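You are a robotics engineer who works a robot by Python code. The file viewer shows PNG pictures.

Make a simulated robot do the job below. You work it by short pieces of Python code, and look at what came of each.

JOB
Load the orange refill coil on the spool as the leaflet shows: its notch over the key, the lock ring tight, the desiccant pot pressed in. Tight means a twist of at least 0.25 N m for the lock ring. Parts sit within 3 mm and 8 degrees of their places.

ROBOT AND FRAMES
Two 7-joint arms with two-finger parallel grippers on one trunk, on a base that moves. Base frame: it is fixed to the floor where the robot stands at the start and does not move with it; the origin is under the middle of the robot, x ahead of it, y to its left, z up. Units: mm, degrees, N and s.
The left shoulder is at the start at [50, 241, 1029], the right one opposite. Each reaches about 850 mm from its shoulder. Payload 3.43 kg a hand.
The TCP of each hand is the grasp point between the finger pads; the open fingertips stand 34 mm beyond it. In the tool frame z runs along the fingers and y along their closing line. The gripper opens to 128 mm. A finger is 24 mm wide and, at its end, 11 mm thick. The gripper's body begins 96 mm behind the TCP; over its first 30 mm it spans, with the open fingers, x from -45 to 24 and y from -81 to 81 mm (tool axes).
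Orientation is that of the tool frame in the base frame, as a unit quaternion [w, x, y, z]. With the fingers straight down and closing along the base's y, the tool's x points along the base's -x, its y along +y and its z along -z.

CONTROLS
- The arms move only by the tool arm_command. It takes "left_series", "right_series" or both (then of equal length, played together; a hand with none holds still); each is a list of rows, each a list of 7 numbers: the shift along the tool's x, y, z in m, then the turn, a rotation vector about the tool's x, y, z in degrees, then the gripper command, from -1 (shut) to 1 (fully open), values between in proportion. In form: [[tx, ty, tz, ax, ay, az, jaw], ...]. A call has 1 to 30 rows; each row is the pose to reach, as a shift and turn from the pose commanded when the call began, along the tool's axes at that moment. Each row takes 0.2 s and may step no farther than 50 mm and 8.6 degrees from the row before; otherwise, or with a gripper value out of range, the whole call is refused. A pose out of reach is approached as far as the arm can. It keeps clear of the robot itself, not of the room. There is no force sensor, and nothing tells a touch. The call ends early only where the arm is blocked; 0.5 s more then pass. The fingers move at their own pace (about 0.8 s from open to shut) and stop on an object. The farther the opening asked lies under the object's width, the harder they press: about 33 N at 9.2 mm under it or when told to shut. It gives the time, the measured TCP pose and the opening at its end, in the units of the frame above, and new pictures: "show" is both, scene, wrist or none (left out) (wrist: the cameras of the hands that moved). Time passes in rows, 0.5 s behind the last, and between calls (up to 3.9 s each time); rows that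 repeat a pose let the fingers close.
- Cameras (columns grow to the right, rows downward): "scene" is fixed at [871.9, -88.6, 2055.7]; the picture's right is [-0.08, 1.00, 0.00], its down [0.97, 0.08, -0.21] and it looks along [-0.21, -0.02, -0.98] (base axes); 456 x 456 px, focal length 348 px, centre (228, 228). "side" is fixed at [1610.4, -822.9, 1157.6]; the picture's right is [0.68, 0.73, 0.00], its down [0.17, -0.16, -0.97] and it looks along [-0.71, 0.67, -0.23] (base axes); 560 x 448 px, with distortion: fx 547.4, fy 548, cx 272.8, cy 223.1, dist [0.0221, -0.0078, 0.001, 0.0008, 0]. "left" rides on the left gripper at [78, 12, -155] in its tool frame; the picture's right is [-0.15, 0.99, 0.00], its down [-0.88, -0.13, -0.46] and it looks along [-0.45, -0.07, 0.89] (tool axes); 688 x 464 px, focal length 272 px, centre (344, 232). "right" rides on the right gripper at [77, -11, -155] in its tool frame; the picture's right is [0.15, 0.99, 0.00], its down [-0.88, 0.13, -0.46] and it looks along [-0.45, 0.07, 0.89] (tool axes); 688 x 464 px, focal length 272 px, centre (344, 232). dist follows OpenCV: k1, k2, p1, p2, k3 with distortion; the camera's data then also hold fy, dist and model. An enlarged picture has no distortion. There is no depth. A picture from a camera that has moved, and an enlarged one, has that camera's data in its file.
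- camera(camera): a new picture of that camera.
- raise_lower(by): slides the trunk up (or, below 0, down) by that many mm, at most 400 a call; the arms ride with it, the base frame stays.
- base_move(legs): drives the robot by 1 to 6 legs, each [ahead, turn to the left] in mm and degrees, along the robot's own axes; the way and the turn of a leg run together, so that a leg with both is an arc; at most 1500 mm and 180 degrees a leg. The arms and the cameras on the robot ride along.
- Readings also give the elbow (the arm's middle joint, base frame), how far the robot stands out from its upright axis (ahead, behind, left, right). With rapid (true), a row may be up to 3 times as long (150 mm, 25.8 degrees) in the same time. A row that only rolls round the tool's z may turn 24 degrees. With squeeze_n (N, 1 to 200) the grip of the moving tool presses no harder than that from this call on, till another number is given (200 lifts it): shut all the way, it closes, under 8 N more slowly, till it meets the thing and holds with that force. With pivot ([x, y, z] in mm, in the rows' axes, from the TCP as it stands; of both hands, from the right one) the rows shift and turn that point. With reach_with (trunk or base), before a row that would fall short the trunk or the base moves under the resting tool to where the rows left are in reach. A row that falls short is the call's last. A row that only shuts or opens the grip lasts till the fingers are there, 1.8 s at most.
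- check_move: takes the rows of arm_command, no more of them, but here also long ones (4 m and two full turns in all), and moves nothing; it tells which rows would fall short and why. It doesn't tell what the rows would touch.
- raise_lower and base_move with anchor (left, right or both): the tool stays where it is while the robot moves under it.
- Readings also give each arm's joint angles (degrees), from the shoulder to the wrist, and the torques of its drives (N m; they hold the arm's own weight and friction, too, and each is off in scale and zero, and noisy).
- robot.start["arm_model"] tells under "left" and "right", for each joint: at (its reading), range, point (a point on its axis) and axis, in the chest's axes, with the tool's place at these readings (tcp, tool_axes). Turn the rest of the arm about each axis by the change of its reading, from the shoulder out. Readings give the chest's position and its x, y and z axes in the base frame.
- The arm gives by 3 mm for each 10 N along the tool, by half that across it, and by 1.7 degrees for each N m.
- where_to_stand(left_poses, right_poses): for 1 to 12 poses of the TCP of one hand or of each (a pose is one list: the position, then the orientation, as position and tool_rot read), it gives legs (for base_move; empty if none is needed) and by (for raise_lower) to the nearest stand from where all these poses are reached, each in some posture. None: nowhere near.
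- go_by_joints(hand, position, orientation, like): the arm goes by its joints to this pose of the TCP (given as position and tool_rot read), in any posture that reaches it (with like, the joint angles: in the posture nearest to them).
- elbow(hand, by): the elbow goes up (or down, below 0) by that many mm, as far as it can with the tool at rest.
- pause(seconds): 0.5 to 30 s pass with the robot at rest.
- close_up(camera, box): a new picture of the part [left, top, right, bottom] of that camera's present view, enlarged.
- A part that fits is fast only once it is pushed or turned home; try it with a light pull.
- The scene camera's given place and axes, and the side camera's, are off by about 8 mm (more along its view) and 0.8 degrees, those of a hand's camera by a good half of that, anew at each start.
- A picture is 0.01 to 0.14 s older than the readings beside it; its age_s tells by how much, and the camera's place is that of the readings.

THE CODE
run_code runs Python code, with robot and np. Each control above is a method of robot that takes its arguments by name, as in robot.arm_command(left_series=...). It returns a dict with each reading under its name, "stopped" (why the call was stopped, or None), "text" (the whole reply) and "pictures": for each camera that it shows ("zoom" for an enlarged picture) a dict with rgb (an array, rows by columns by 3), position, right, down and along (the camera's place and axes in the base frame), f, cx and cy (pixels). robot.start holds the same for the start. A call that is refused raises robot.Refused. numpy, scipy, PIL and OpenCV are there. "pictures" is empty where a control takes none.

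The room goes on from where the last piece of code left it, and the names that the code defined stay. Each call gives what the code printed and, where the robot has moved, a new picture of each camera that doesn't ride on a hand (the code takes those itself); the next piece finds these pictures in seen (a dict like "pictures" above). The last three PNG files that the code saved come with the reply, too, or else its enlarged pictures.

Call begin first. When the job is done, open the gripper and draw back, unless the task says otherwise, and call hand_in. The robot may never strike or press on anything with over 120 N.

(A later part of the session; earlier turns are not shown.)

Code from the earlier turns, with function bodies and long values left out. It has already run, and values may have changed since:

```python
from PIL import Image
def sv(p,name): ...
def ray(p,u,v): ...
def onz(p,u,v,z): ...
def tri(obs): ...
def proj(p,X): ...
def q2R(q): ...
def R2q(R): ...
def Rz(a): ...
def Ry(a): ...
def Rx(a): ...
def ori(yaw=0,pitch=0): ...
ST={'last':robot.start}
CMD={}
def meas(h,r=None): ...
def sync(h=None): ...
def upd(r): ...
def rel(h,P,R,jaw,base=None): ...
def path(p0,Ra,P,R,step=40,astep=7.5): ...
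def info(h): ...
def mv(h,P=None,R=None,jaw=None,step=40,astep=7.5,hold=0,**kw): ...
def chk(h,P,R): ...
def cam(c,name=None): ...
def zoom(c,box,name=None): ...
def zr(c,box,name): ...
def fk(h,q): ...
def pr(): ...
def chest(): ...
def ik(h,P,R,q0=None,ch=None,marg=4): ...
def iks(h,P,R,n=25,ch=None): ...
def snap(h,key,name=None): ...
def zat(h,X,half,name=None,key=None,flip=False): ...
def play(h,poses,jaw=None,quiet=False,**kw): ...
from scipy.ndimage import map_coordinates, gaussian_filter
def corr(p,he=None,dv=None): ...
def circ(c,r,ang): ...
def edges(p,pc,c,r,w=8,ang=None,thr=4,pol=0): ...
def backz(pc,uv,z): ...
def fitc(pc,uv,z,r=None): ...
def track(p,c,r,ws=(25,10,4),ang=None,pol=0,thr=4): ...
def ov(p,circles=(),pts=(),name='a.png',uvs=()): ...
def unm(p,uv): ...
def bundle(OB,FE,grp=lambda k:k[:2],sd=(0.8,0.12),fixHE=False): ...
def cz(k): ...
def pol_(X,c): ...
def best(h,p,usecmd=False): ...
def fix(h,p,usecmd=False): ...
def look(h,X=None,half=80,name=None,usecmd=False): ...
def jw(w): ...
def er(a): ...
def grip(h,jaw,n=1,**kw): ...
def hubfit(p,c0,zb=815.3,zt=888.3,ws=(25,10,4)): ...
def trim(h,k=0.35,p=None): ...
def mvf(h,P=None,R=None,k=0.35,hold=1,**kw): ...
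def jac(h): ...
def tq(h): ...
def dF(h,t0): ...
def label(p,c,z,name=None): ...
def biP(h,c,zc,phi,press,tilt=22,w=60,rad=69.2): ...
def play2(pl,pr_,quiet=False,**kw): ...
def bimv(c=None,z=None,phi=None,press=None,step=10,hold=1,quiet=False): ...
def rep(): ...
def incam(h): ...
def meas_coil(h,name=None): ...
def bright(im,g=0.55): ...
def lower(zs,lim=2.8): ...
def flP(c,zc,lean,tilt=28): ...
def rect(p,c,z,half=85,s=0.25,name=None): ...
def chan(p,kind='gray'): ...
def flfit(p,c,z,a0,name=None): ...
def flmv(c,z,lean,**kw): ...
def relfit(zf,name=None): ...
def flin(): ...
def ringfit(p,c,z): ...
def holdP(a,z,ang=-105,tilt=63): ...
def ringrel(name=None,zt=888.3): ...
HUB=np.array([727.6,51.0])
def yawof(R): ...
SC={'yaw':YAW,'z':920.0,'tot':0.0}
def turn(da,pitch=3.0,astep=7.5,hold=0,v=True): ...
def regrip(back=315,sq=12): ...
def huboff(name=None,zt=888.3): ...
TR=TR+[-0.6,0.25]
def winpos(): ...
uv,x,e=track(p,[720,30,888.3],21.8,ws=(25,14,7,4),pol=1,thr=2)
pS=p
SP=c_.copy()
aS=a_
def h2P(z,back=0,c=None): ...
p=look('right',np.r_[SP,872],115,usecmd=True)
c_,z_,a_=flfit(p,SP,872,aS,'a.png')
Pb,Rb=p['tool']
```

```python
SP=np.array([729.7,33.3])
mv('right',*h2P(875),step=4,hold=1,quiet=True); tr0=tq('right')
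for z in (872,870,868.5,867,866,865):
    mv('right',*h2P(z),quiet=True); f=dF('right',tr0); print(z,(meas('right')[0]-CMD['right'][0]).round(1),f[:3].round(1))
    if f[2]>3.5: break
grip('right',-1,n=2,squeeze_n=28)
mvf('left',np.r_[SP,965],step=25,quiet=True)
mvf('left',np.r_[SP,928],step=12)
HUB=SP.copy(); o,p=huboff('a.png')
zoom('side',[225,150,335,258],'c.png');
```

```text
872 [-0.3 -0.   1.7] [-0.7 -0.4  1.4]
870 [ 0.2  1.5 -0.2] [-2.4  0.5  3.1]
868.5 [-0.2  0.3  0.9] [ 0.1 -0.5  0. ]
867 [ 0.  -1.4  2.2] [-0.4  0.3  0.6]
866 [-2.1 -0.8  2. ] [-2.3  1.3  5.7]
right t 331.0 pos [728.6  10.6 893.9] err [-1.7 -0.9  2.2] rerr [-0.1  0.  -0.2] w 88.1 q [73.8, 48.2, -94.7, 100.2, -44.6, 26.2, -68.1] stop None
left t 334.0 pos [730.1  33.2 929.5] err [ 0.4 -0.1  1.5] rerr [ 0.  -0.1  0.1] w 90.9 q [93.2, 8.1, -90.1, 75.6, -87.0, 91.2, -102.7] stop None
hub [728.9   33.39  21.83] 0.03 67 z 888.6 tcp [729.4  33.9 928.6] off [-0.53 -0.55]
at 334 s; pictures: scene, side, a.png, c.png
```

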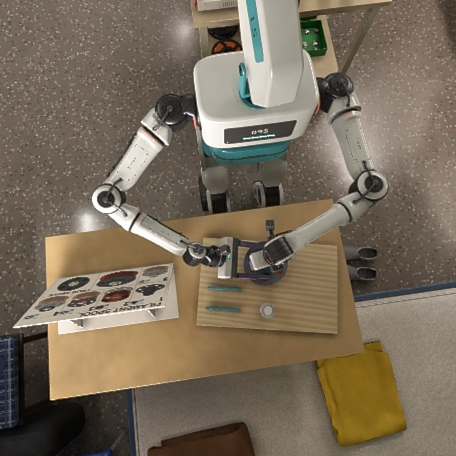

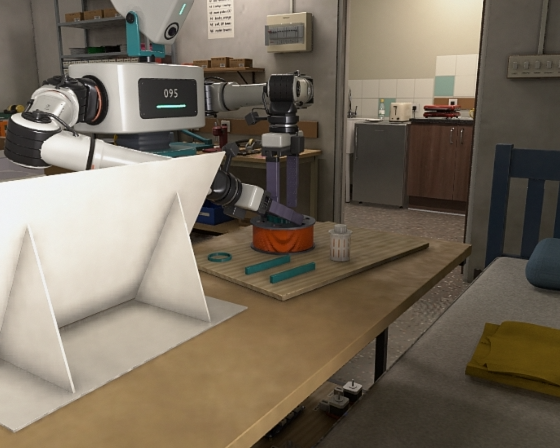

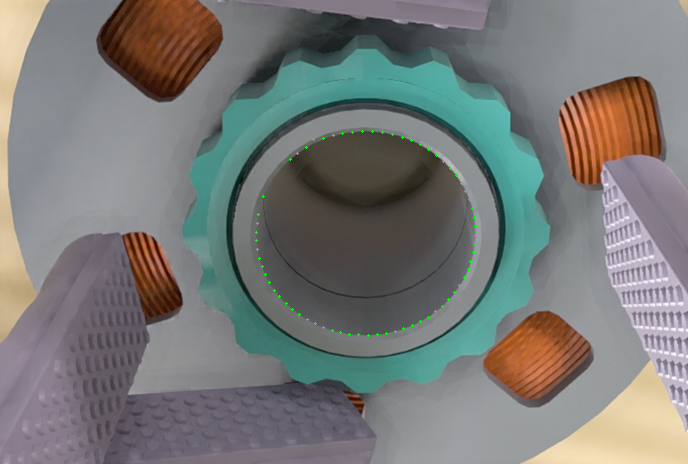

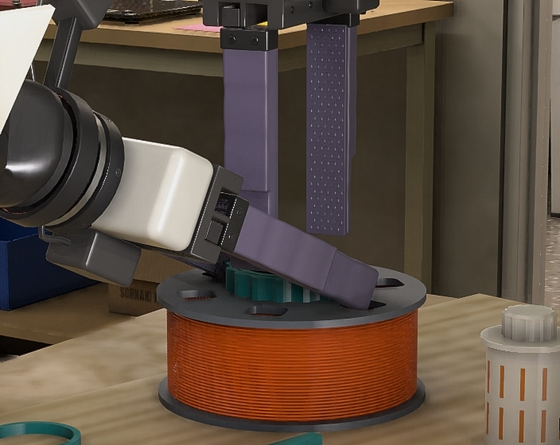

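```python
TR=CMD['left'][0][:2]+o; SC.update(yaw=21.65,z=909.0)
mv('left',np.r_[TR,909],ori(21.65),jaw=jw(84),step=5,hold=1)
tfree=tq('left')
grip('left',-1,n=2,squeeze_n=28); t0=tq('left'); print(tfree[6],t0[6])
def angles():
    p=look('left',np.r_[SP,880],85); P,R=p['tool']; pc=corr(p)
    def prof(q,r,z,c):
        a=np.arange(0,360,0.5); uv=proj(pc,circ(np.r_[c,z],r,a))
        return a,map_coordinates(q,[uv[:,1]-0.5,uv[:,0]-0.5],order=1,mode='nearest')
    f=p['rgb'].astype(float)
    uv,x,e=track(p,np.r_[P[:2],888.3],21.8,ws=(7,4),pol=1,thr=2); c=x[:2]
    y=yawof(R)
    a,v=prof(((f[...,1]-f[...,0])>18).astype(float),36,885,c); m=abs((a-y+180)%360-180)<45
    ring=np.degrees(np.angle(((v-v[m].mean())*np.exp(1j*16*np.radians(a)))[m].sum()))/16
    a,v=prof(((f[...,0]-f[...,2])>0.35*f[...,0]).astype(float),54,872,c); m=abs((a-(aS+240)+180)%360-180)<25
    win=(a*v)[m].sum()/v[m].sum()-240
    return round(ring%22.5,1),round(win,1),c.round(1),p
print(angles()[:3])
for i in range(25):
    lag,t7=turn(-1,pitch=0); A=angles(); print('    ring,win',A[:3],'right t7',dF('right',tr0)[5].round(2))
    if t7<-0.62 or abs(A[1]-aS)>6: break
sv(A[3],'a.png')
```

```text
left t 335.8 pos [729.3  31.8 910.4] err [ 0.2 -1.2  1.4] rerr [ 0.1 -0.1  0.3] w 84.7 q [91.6, 8.0, -91.1, 75.8, -88.3, 89.5, -102.5] stop None
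left t 337.0 pos [728.8  33.  909.9] err [-0.3  0.   0.9] rerr [ 0.1  0.1 -0.3] w 73.0 q [91.5, 8.0, -91.2, 75.9, -88.3, 89.5, -103.0] stop None
-0.01 0.01
(np.float64(13.2), np.float64(2.3), array([729.1,  32.6]))
yaw 20.6 lag 0.67 zc 909.0 z 909.9 xy [-0.2 -0.1] t7 -0.17 F [ 0.  0. -2.] w 73.0 q7 -103.1
    ring,win (np.float64(13.2), np.float64(2.2), array([729.3,  32.7])) right t7 0.47
yaw 19.6 lag 0.97 zc 909.0 z 909.9 xy [ 0.1 -0.4] t7 -0.57 F [-1.  1. -2.] w 73.0 q7 -103.7
    ring,win (np.float64(12.4), np.float64(1.6), array([729.7,  32.3])) right t7 -0.21
yaw 18.6 lag 1.16 zc 909.0 z 909.9 xy [ 0.  -0.4] t7 -0.58 F [ 4. -3. -3.] w 73.0 q7 -104.6
    ring,win (np.float64(11.5), np.float64(1.6), array([729.4,  32.8])) right t7 0.25
yaw 17.6 lag 1.24 zc 909.0 z 910.0 xy [-0.2 -0.4] t7 -0.66 F [ 0. -0. -3.] w 72.9 q7 -105.5
    ring,win (np.float64(10.9), np.float64(1.9), array([729. ,  32.4])) right t7 -0.91
at 339 s; pictures: scene, side, a.png
```

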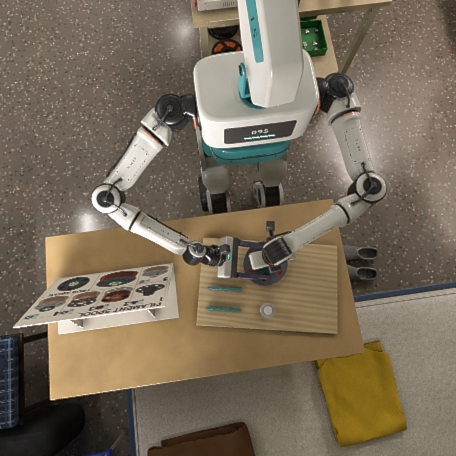

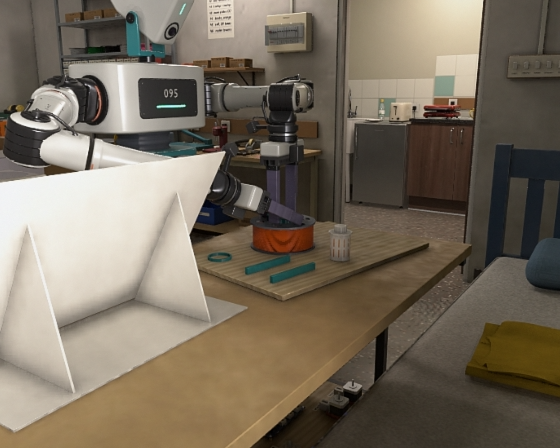

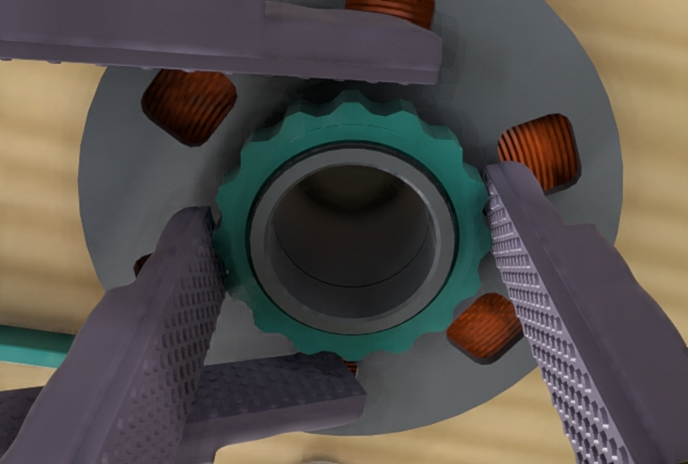

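```python
turn(1.0,pitch=0)
grip('left',jw(88),n=3,quiet=True)
mv('left',np.r_[TR,975],step=15,quiet=True)
mvf('left',[690,200,1010],jaw=1,quiet=True)
mv('right',*h2P(867.5),quiet=True)
grip('right',jw(95),n=3,quiet=True)
mv('right',*h2P(880),step=4,quiet=True)
mvf('right',*h2P(950,30),step=20,quiet=True)
POT=np.array([886.,49.])
for l,t in [(30,20),(40,25),(30,15),(20,20)]:
    R=ori(l+180,-t)
    print(l,t,ik('right',np.r_[POT,880]-R@np.array([0,0,26.]),R),ik('right',np.r_[POT,975]-R@np.array([0,0,26.]),R),ik('right',np.r_[SP,900]-R@np.array([0,0,26.]),R))
zoom('side',[310,210,380,266],'c.png');
```

```text
yaw 18.6 lag 0.35 zc 909.0 z 910.0 xy [-0.3 -0.4] t7 -0.33 F [ 4. -2. -3.] w 72.9 q7 -105.3
30 20 (array([ 93.,   9., -97.,  61., -96.,  69.,  36.]), 0.0) (array([ 111.,    6., -113.,   57.,  -71.,   67.,   31.]), 0.0) (array([ 103.,   19., -102.,  102.,  -98.,   72.,   68.]), 0.0)
40 25 (array([  99.,   13., -109.,   68.,  -87.,   55.,   29.]), 0.0) (array([ 115.,   10., -118.,   66.,  -67.,   57.,   23.]), 0.0) (array([ 103.,   23., -103.,  108., -103.,   65.,   62.]), 0.0)
30 15 (array([ 93.,   4., -97.,  51., -90.,  74.,  29.]), 0.0) (array([ 110.,    1., -114.,   46.,  -66.,   74.,   24.]), 0.0) (array([ 107.,   16., -106.,   97.,  -89.,   70.,   63.]), 0.0)
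20 20 (array([ 100.,    5., -111.,   60.,  -86.,   64.,   48.]), 0.0) (array([ 112.,    4., -114.,   56.,  -73.,   70.,   42.]), 0.0) (array([ 106.,   15., -105.,  101.,  -97.,   72.,   80.]), 0.0)
at 347 s; pictures: scene, side, c.png
```

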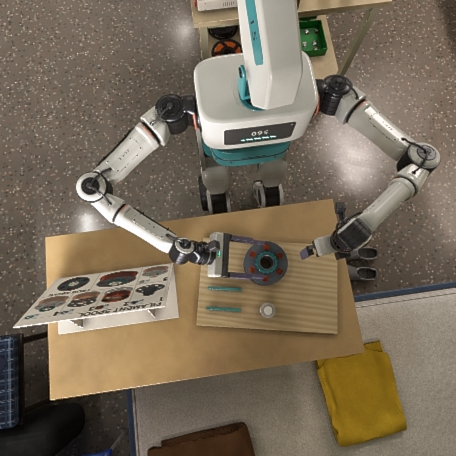

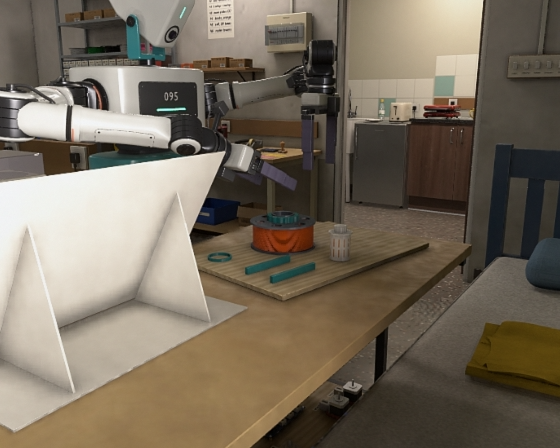

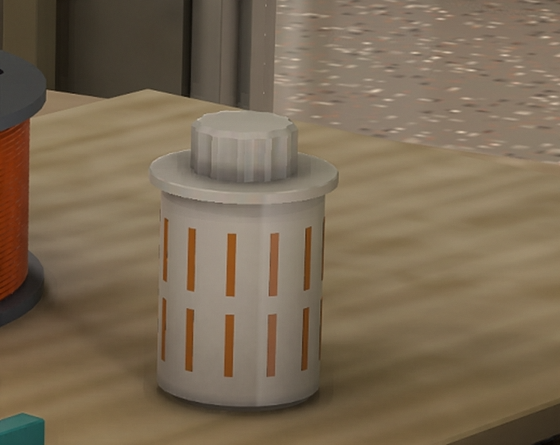

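```python
PL=32; PT=12
def potP(c,ztip,lean=None,tilt=None):
    R=ori((PL if lean is None else lean)+180,-(PT if tilt is None else tilt))
    return np.r_[c,ztip]-R@np.array([0,0,34.])-np.r_[(R[:,2]/-R[2,2])[:2]*(-5),0],R   # tool axis crosses c 5 mm above the tip
print(ik('right',*potP(POT,873)),ik('right',*potP(POT,925)))
mvf('right',[740,-20,1000],potP(POT,0)[1],jaw=jw(60),quiet=True)
mvf('right',*potP(POT,915),step=25)
p=look('right',np.r_[POT,870],45,usecmd=True); pP=p
uv,x,e=track(p,np.r_[POT,869],25,ws=(22,10,4),pol=0); print(x,e,len(uv))
uv2,x2,e2=track(p,np.r_[x[:2],881],13.6,ws=(8,5),pol=0,thr=1.5); print(x2,e2,len(uv2))
ov(p,uvs=[uv,uv2],name='a.png'); rect(p,x[:2],881,35,0.12,'b.png');
```

```text
(array([  99.,   -0., -111.,   43.,  -73.,   71.,   22.]), 0.0) (array([ 105.,   -2., -116.,   42.,  -64.,   74.,   20.]), 0.0)
right t 352.2 pos [880.5  47.9 947.4] err [-0.4  2.1 -0.9] rerr [-0.2  0.1  0.2] w 60.4 q [107.3, -3.4, -124.8, 41.7, -55.2, 70.0, 17.6] stop None
[887.13000483  47.36250663  25.1999638 ] 0.04774365701195471 72
[887.35697841  47.68859426  13.96074866] 0.26849514758109727 69
at 352 s; pictures: scene, side, a.png, b.png
```

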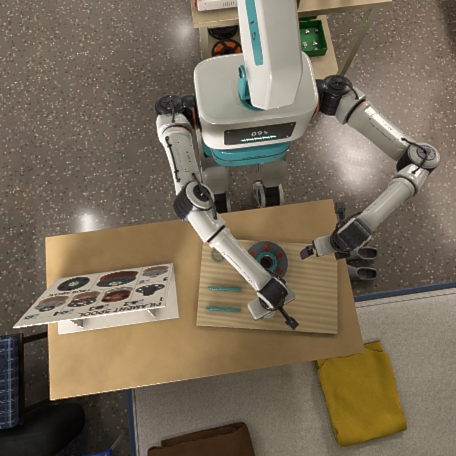

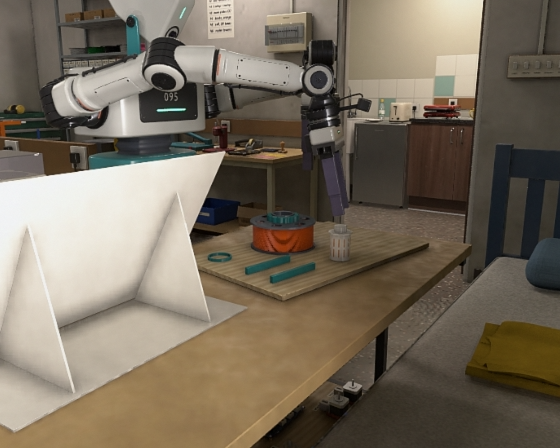

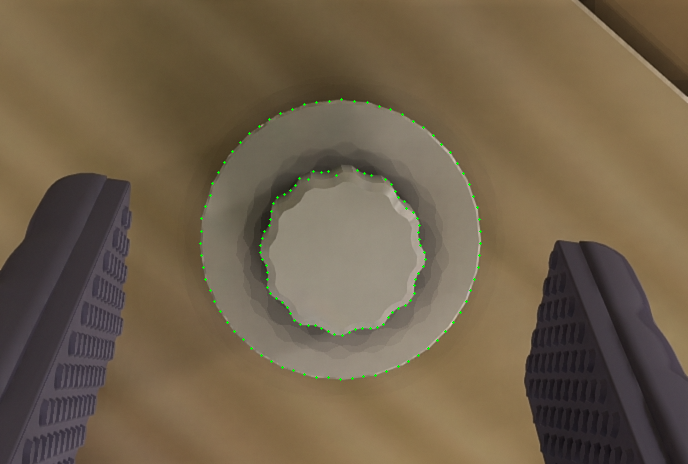

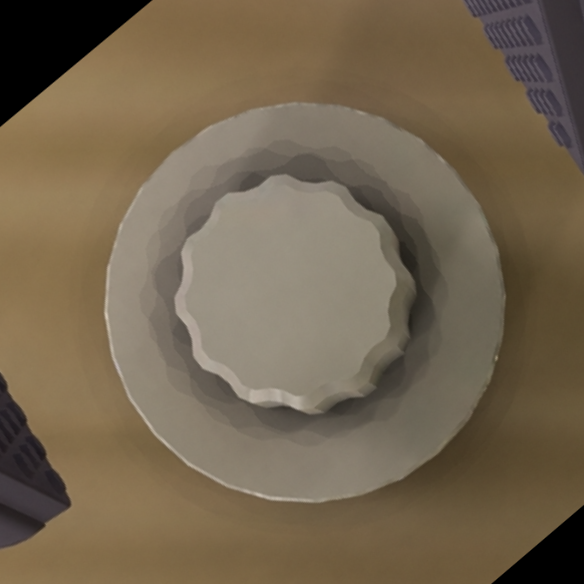

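```python
POT=np.array([887.2,47.5]); PL=30
mv('right',*potP(POT,885),jaw=jw(44),step=12,hold=1); 
p=look('right',np.r_[POT,870],50); uv,x,e=track(p,np.r_[POT,869],25,ws=(12,6,4),pol=0); Pb,Rb=p['tool']
off=x[:2]-(Pb+Rb@np.array([0,0,29.]))[:2]; print(x,e,len(uv),off)
if np.linalg.norm(off)<3: POT=POT+off
tr0=tq('right')
for z in (879,875,872.7):
    mv('right',*potP(POT,z),quiet=True); f=dF('right',tr0); print(z,(meas('right')[0]-CMD['right'][0]).round(1),f[:3].round(1))
    if f[2]>3.5: break
zoom('side',[310,200,380,256],'c.png')
grip('right',-1,n=2,squeeze_n=28)
mv('right',*potP(POT,885),step=4,hold=1)
look('right',np.r_[POT,880],50,'a.png'); zoom('side',[305,200,380,265],'b.png');
```

```text
right t 353.1 pos [880.   44.3 918.2] err [-2.  -0.2 -0.1] rerr [0.1 0.  0.2] w 44.2 q [105.1, -3.0, -125.9, 43.2, -56.4, 66.7, 20.5] stop None
[885.84110683  46.87570112  25.23041143] 0.056075867000195956 71 [ 0.34739557 -1.06057456]
879 [ 0.7 -0.8  1.6] [3.6 3.3 0.4]
875 [0.1 0.7 1.9] [ 5.4  4.8 -0.2]
872.7 [-0.1 -0.3  2.5] [-2.2  0.1  3.1]
right t 356.0 pos [882.   43.1 908.9] err [-0.3 -0.3  2.9] rerr [ 0.1 -0.2 -0. ] w 26.7 q [104.5, -2.4, -126.4, 44.8, -57.2, 65.0, 21.6] stop None
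right t 357.1 pos [882.   43.8 918.9] err [-0.3  0.4  0.6] rerr [ 0.2 -0.2 -0. ] w 26.7 q [105.3, -2.4, -125.9, 44.4, -56.9, 66.1, 21.2] stop None
at 357 s; pictures: scene, side, c.png, a.png, b.png
```

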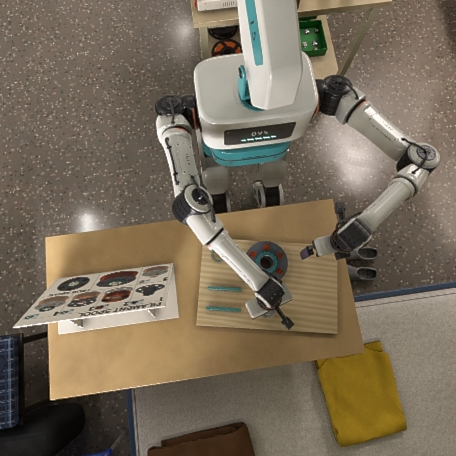

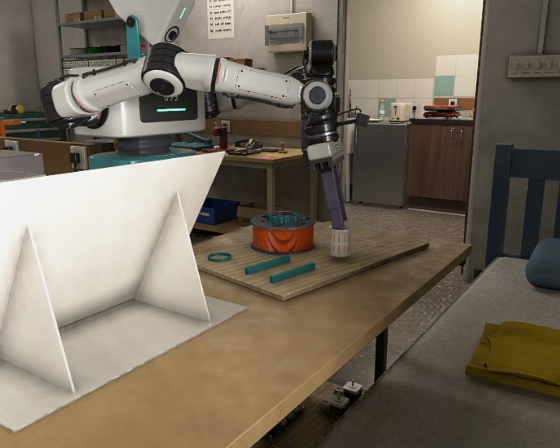

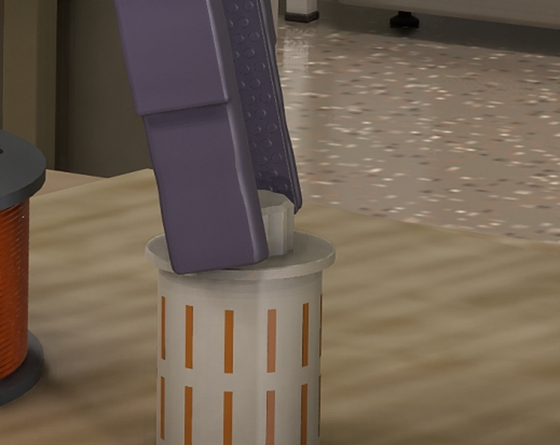

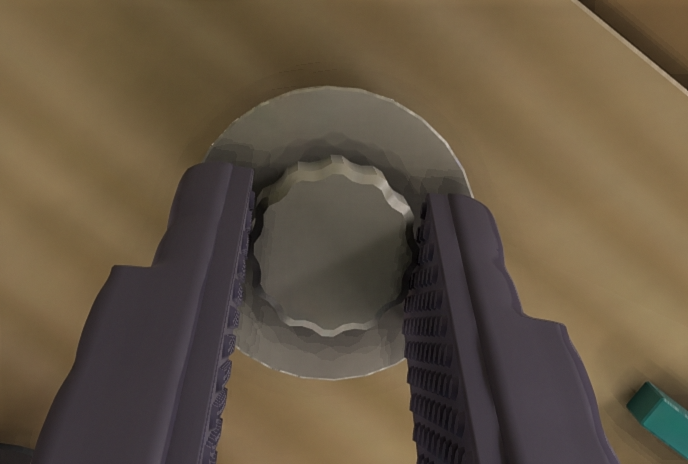

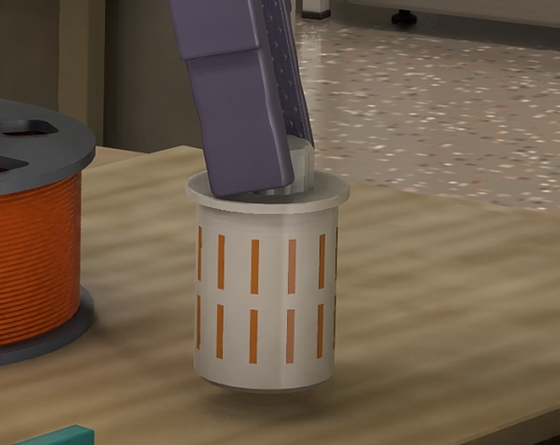

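```python
mv('right',*potP(POT-[30,10],968),step=15,quiet=True)
mvf('right',*potP(SP,968),step=18,quiet=True)
mvf('right',*potP(SP,957),step=4)
Rl=ori(290,45)
chk('left',[690,175,900],Rl) if 0 else None
Rl=ori(105,-62); Pl=np.r_[SP+135*er(105),925]
print(ik('left',Pl,Rl))
mvf('left',Pl+[0,30,50],Rl,quiet=True); mvf('left',Pl,Rl)
def potrel(zt):
    p=look('right',np.r_[SP,zt],115,usecmd=True)
    c_,z_,a_=flfit(p,SP,872,aS)
    p2=look('right',np.r_[SP,zt],50,usecmd=True)
    Pb,Rb=p2['tool']; zc=(Pb+Rb@np.array([0,0,34.]))[2]-4.7
    uv=edges(p2,corr(p2),np.r_[SP,zc],25.1,w=12,ang=np.r_[PL+np.arange(-45,46,4.),PL+180+np.arange(-35,36,4.)]); x,e=fitc(corr(p2),uv,zc,r=25.1)
    print('cap',x[:2].round(2),round(e,2),len(uv),'spool',c_.round(2)); return c_-x[:2],p
d,p=potrel(952); print(d); sv(p,'a.png')
pl=look('left',np.r_[SP,905],45,'b.png')
zoom('side',[250,160,320,245],'c.png');
```

```text
right t 362.0 pos [724.1  29.7 991. ] err [-0.4 -0.6  0.7] rerr [ 0.2  0.1 -0. ] w 26.7 q [128.5, 8.8, -122.5, 91.3, -59.0, 61.0, 49.6] stop None
(array([ 73.,  58., -84.,  94., -39.,  52., -78.]), 0.0)
left t 366.2 pos [692.8 163.7 925.2] err [-2.   0.   0.2] rerr [-0.  -0.2  0.2] w 127.8 q [69.2, 58.4, -78.1, 94.6, -42.5, 53.9, -74.8] stop None
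flange [729.01  32.36] z 871.4 res 0.12 59 ang 1.6
cap [730.41  32.81] 0.07 41 spool [729.01  32.36]
[-1.40571998 -0.44463367]
at 366 s; pictures: scene, side, a.png, b.png, c.png
```

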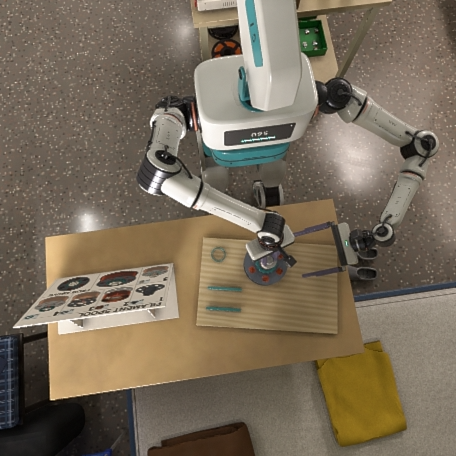

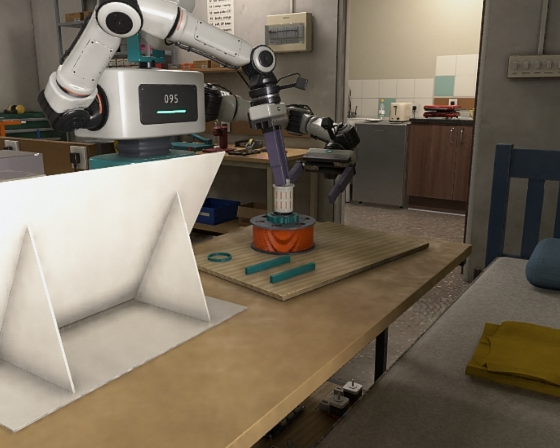

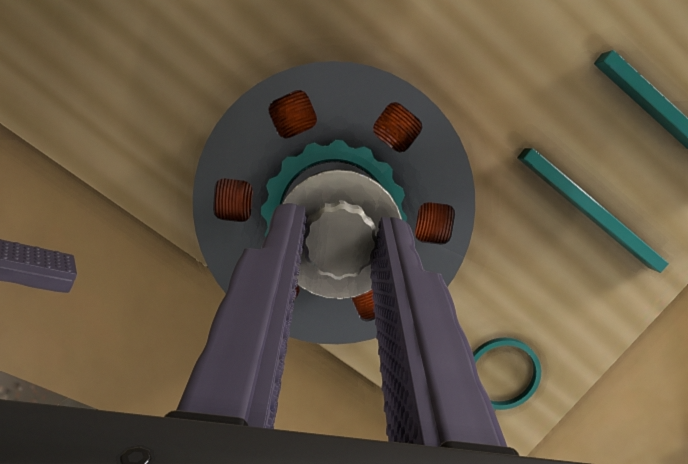

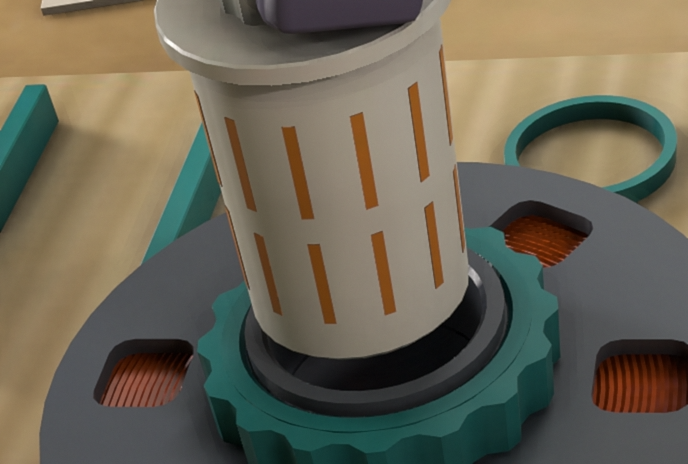

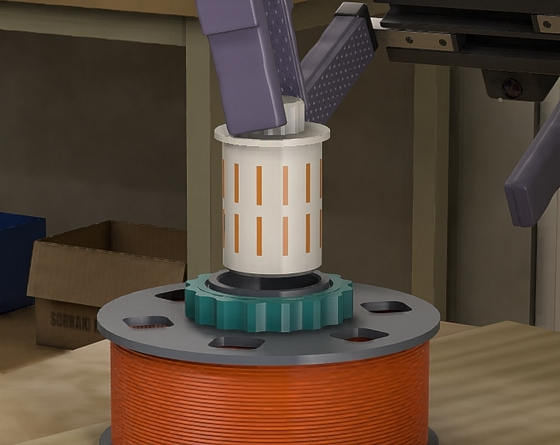

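```python
TP=SP+[-1.9,-0.4]
mv('right',*potP(TP,954.5),hold=1,quiet=True); tr0=tq('right')
look('left',np.r_[SP,895],40,'a.png')
for z in (952.5,950.5,948,945,941,936,930,924,918,912,908):
    mv('right',*potP(TP,z),step=3,quiet=True); f=dF('right',tr0); print(z,(meas('right')[0]-CMD['right'][0]).round(1),f[:3].round(1))
    if f[2]>5: break
ZP=z
look('left',np.r_[SP,900],45,'b.png')
zoom('side',[250,175,320,245],'c.png');
```

```text
952.5 [ 1.1 -0.2  0.1] [0.9 1.5 0.2]
950.5 [ 1.2 -0.3  0.8] [-0.2 -0.1  0. ]
948 [ 1.7 -1.2  0.7] [-1.8 -1.  -1. ]
945 [-0.1 -0.9  1.3] [-3.1 -2.4 -0.3]
941 [-0.9 -0.3  0.8] [0.2 1.7 0.2]
936 [-1.  -1.3  0.1] [1.1 1.3 0.1]
930 [-0.3 -1.   0.1] [ 2.2  2.8 -0.2]
924 [ 0.3 -0.4  0.8] [ 1.5  3.9 -0.8]
918 [-0.4 -1.   0.4] [-0.2  1.3 -0.5]
912 [-1.6 -0.8  0.5] [0.5 0.9 0.2]
908 [0.2 0.5 0.5] [ 1.2  1.1 -0.5]
at 374 s; pictures: scene, side, a.png, b.png, c.png
```

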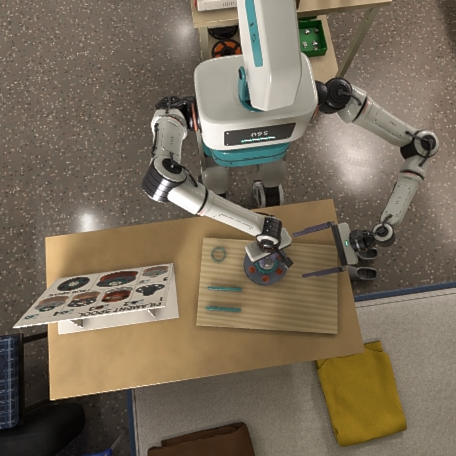

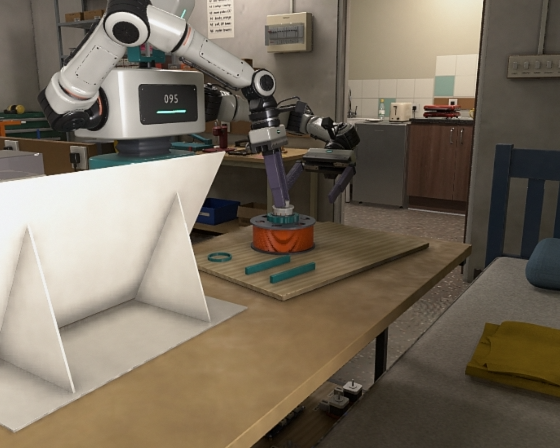

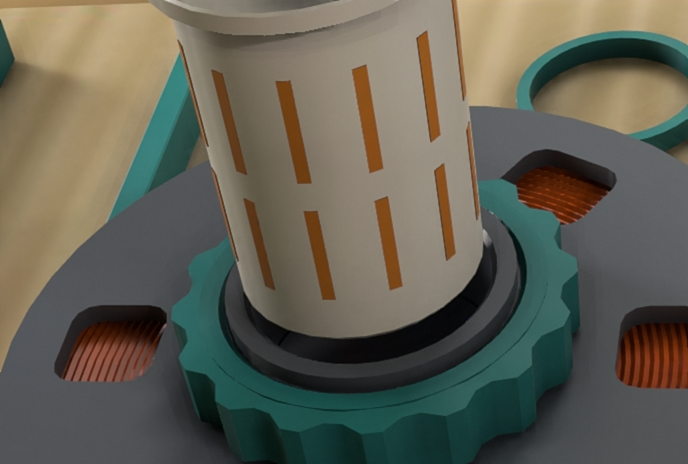

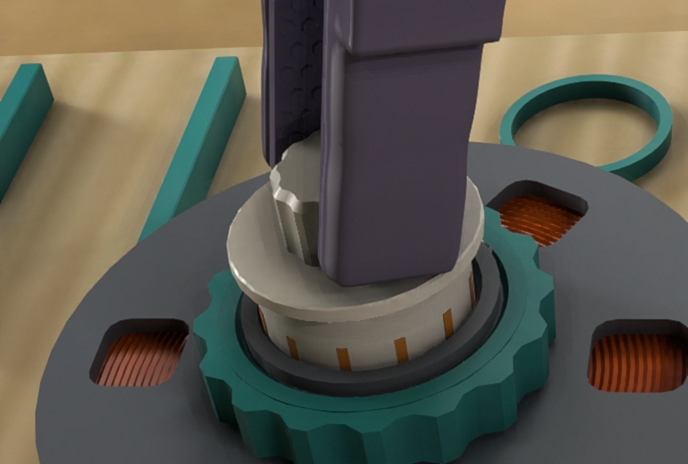

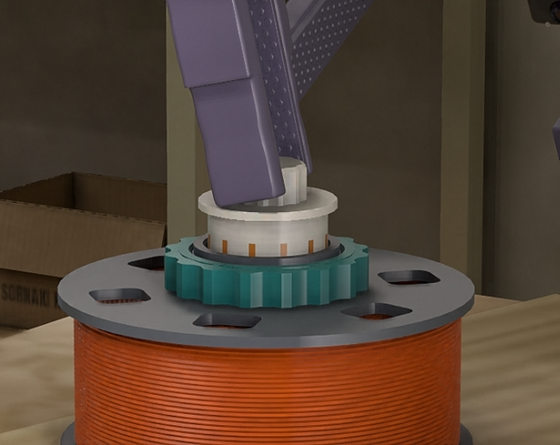

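```python
log=[]
for z in np.arange(905,878,-1.5):
    mv('right',*potP(TP,z),quiet=True); f=dF('right',tr0); e=(meas('right')[0]-CMD['right'][0]); print(z,'act',round(z+e[2],1),e.round(1),f[:3].round(1),ST['last']['right_grip_width'])
    if f[2]>22: break
ZP=z
look('left',np.r_[SP,895],40,'b.png')
zoom('side',[253,190,313,238],'c.png');
```

```text
905.0 act 904.5 [-0.1 -0.2 -0.5] [-1.3  2.9  0.2] 26.7
903.5 act 904.1 [0.4 0.1 0.6] [-0.2  0.6  0.2] 26.7
902.0 act 902.1 [-0.9 -0.2  0.1] [-0.3  2.1  1.1] 26.7
900.5 act 900.9 [ 0.3 -0.2  0.4] [-1.5 -0.8 -0.5] 26.7
899.0 act 900.1 [ 1.4 -0.7  1.1] [0.5 1.5 0.9] 26.7
897.5 act 897.9 [-0.6  0.7  0.4] [ 1.6  1.7 -0.6] 26.7
896.0 act 896.5 [ 0.9 -0.7  0.5] [1.4 1.4 0.3] 26.7
894.5 act 894.1 [-0.4 -0.6 -0.4] [1.  0.7 1.1] 26.7
893.0 act 894.1 [-0.8 -0.4  1.1] [-0.9 -0.7  4.4] 26.7
891.5 act 894.1 [-0.7 -0.4  2.6] [-1.7 -0.   6.4] 26.7
890.0 act 894.1 [-0.8 -0.4  4.1] [-1.9  3.4 10.5] 26.7
888.5 act 894.1 [-0.8 -0.5  5.6] [-1.4  3.7 12.1] 26.7
887.0 act 894.1 [-0.8 -0.4  7.1] [-3.2 -2.1 16.8] 26.7
885.5 act 894.1 [-0.8 -0.4  8.6] [-4.4 -3.3 19.1] 26.7
884.0 act 894.1 [-0.8 -0.4 10.1] [-2.6 -1.3 22.5] 26.7
at 381 s; pictures: scene, side, b.png, c.png
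```

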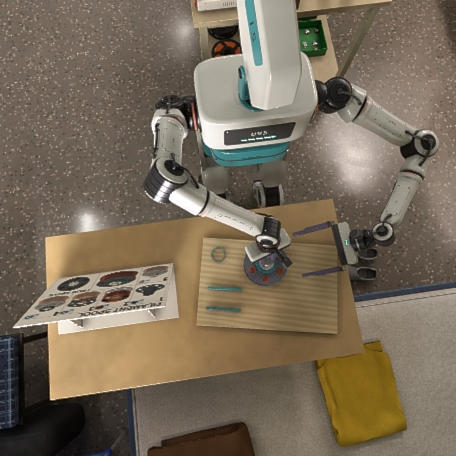

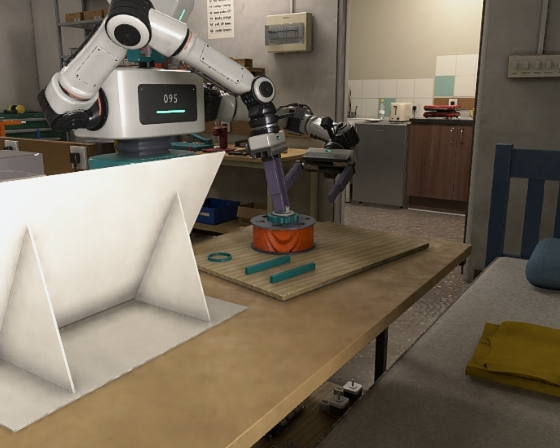

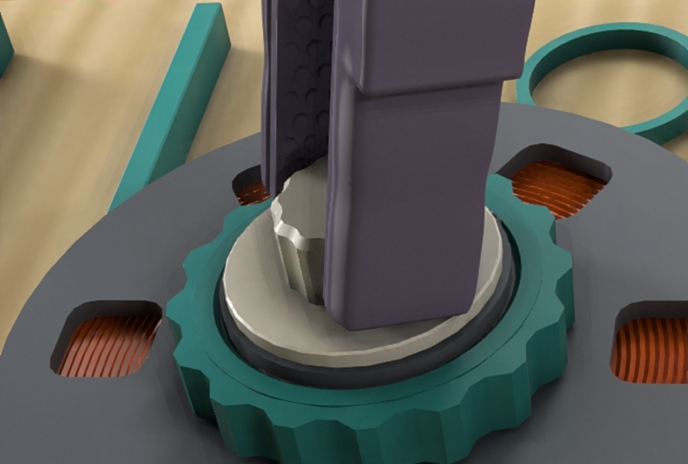

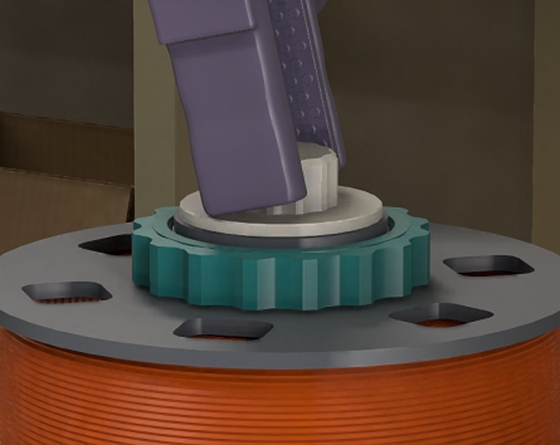

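```python
mv('right',*potP(TP,893.5),step=2.5,hold=1,quiet=True); print(dF('right',tr0)[:3].round(1))
ims=[zoom('side',[265,205,301,233])['rgb']]
for z in (895,896,897):
    mv('right',*potP(TP,z),hold=1,quiet=True); f=dF('right',tr0); e=(meas('right')[0]-CMD['right'][0]); print(z,'act',round(z+e[2],1),f[:3].round(1))
    ims.append(zoom('side',[265,205,301,233])['rgb'])
Image.fromarray(np.vstack([np.hstack(ims[:2]),np.hstack(ims[2:])])).save('a.png')
look('left',np.r_[SP,895],40,'b.png');
```

```text
[-0.5  3.8 -0.5]
895 act 894.1 [-3.  -0.1  0.5]
896 act 894.1 [ 1.3  3.5 -3.6]
897 act 894.2 [-0.7  2.2 -6.6]
at 383 s; pictures: scene, side, a.png, b.png
```

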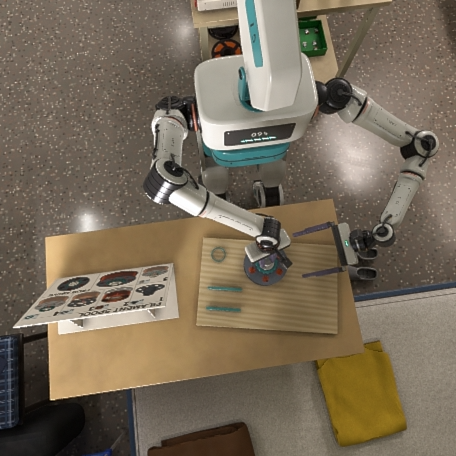

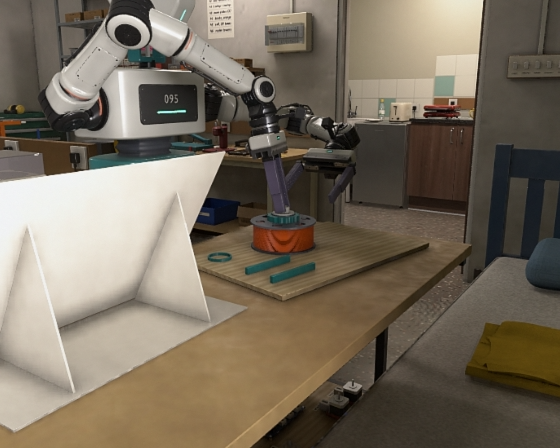

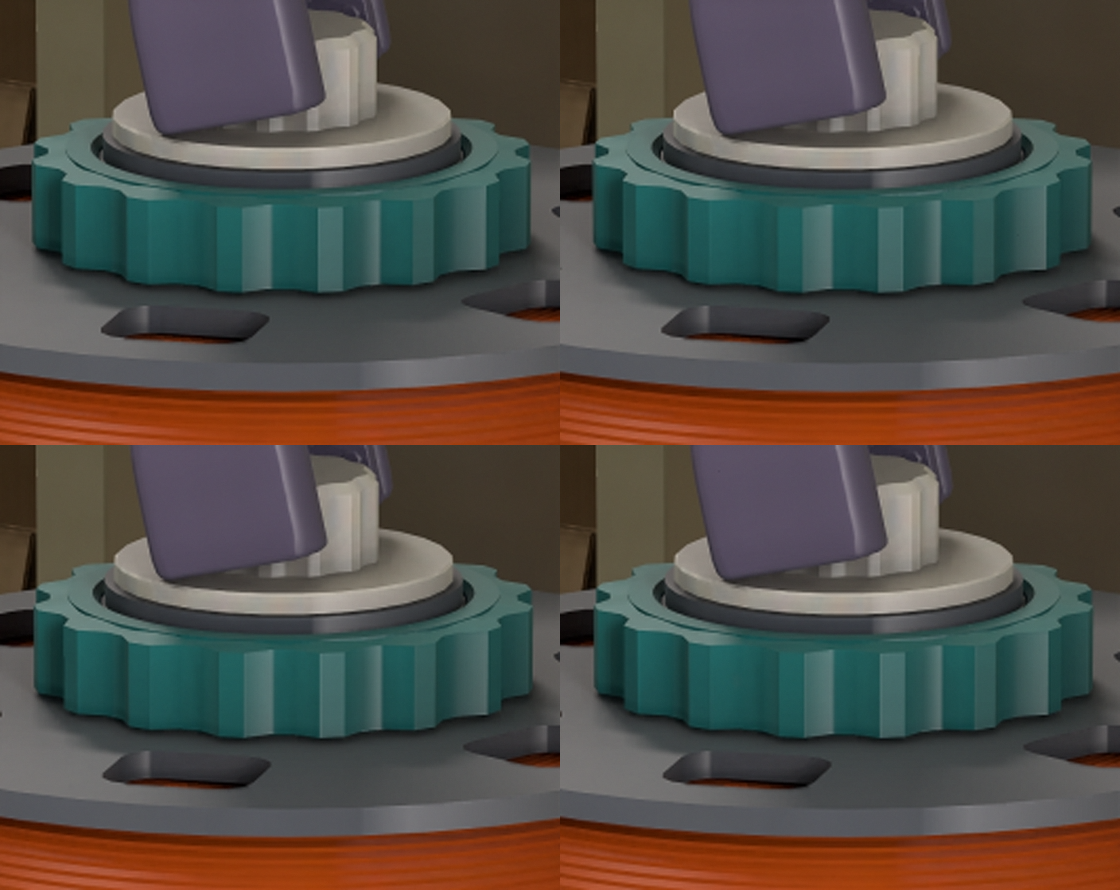

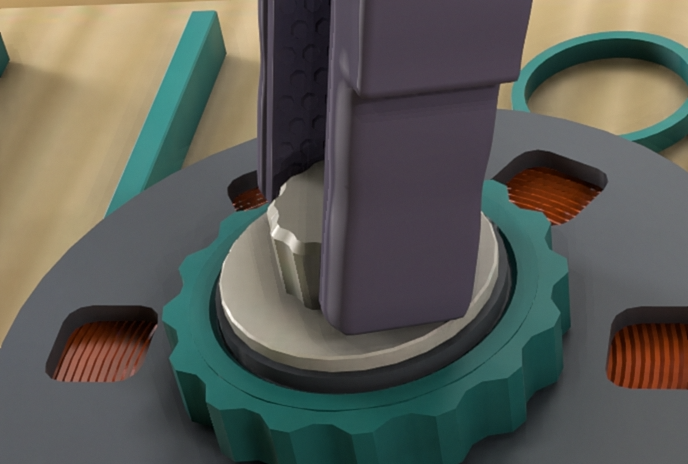

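```python
mv('right',*potP(TP,887),step=2,hold=1,quiet=True); print(dF('right',tr0)[:3].round(1))
mv('right',*potP(TP,894.5),step=2.5,hold=1,quiet=True)
grip('right',jw(60),n=3,quiet=True,squeeze_n=200)
mv('right',*potP(TP,965),step=15,jaw=1,hold=1,quiet=True)
p=look('right',np.r_[SP,880],75,'a.png',usecmd=True); c_,z_,a_=flfit(p,SP,872,aS)
f=p['rgb'].astype(float); a=np.arange(0,360,0.5); uv=proj(corr(p),circ(np.r_[c_,z_+13],36,a))
v=map_coordinates(((f[...,1]-f[...,0])>18).astype(float),[uv[:,1]-0.5,uv[:,0]-0.5],order=1); m=abs((a-(PL+180)+180)%360-180)<67.5
print('ring lobes',np.degrees(np.angle(((v-v[m].mean())*np.exp(1j*16*np.radians(a)))[m].sum()))/16%22.5,'windows',a_)
uv,x,e=track(p,np.r_[c_,z_+19],25,ws=(6,4),pol=-1); print('cap',x.round(2))
look('left',np.r_[SP,860],90,'b.png')
mvf('right',[620,-170,1080],ori(-100),quiet=True)
mvf('left',[600,290,1080],ori(60),jaw=1,quiet=True)
zoom('side',[240,195,330,267],'c.png'); info('left'); info('right')
```

```text
[-3.1 -2.9 16.4]
flange [730.43  33.42] z 872.8 res 0.08 68 ang 1.4
ring lobes 11.087740541593071 windows 1.3999999999999435
cap [730.21  33.8   25.06]
left t 393.1 pos [ 600.6  290.5 1080.1] err [0.6 0.3 0.2] rerr [ 0.  -0.  -0.2] w 127.8 q [113.6, 54.1, -85.4, 101.6, -70.8, 109.9, -81.0] stop None
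right t 393.1 pos [ 623.4 -167.  1076.8] err [ 2.2  2.  -2.2] rerr [-0.2  0.  -0.1] w 127.7 q [141.6, 43.9, -112.7, 116.6, -51.7, 89.1, -2.9] stop None
at 393 s; pictures: scene, side, a.png, b.png, c.png
```

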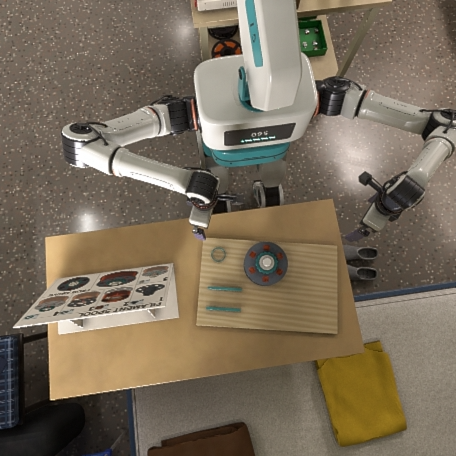

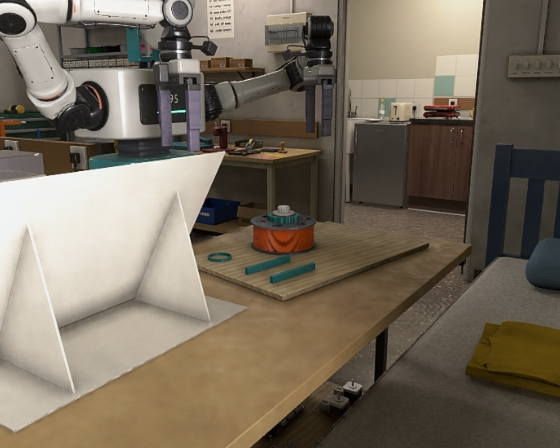

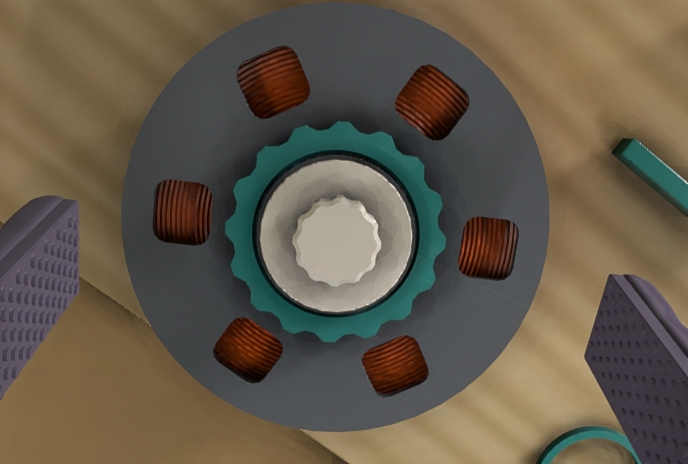

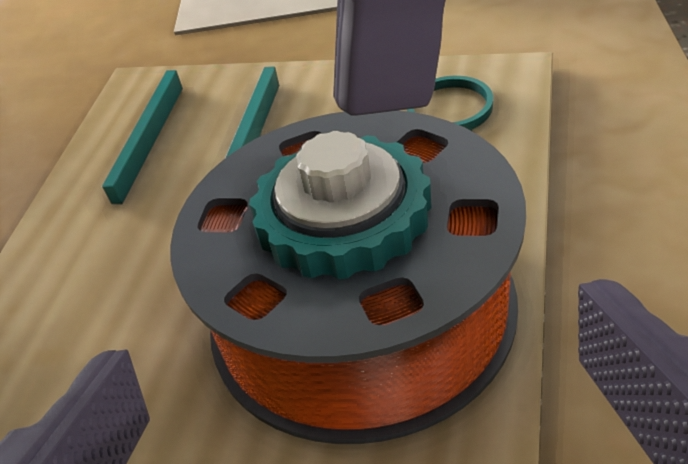

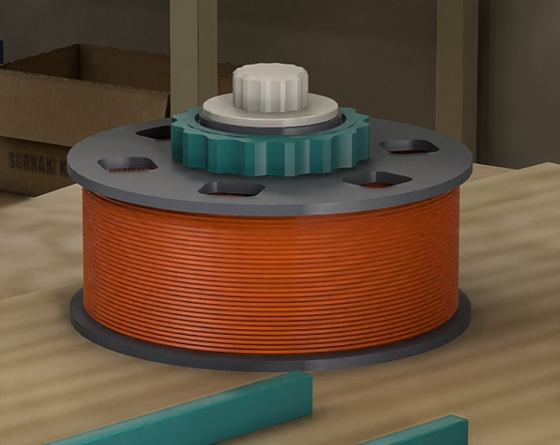

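Request:
hand_in()

```text
Handed in.
```

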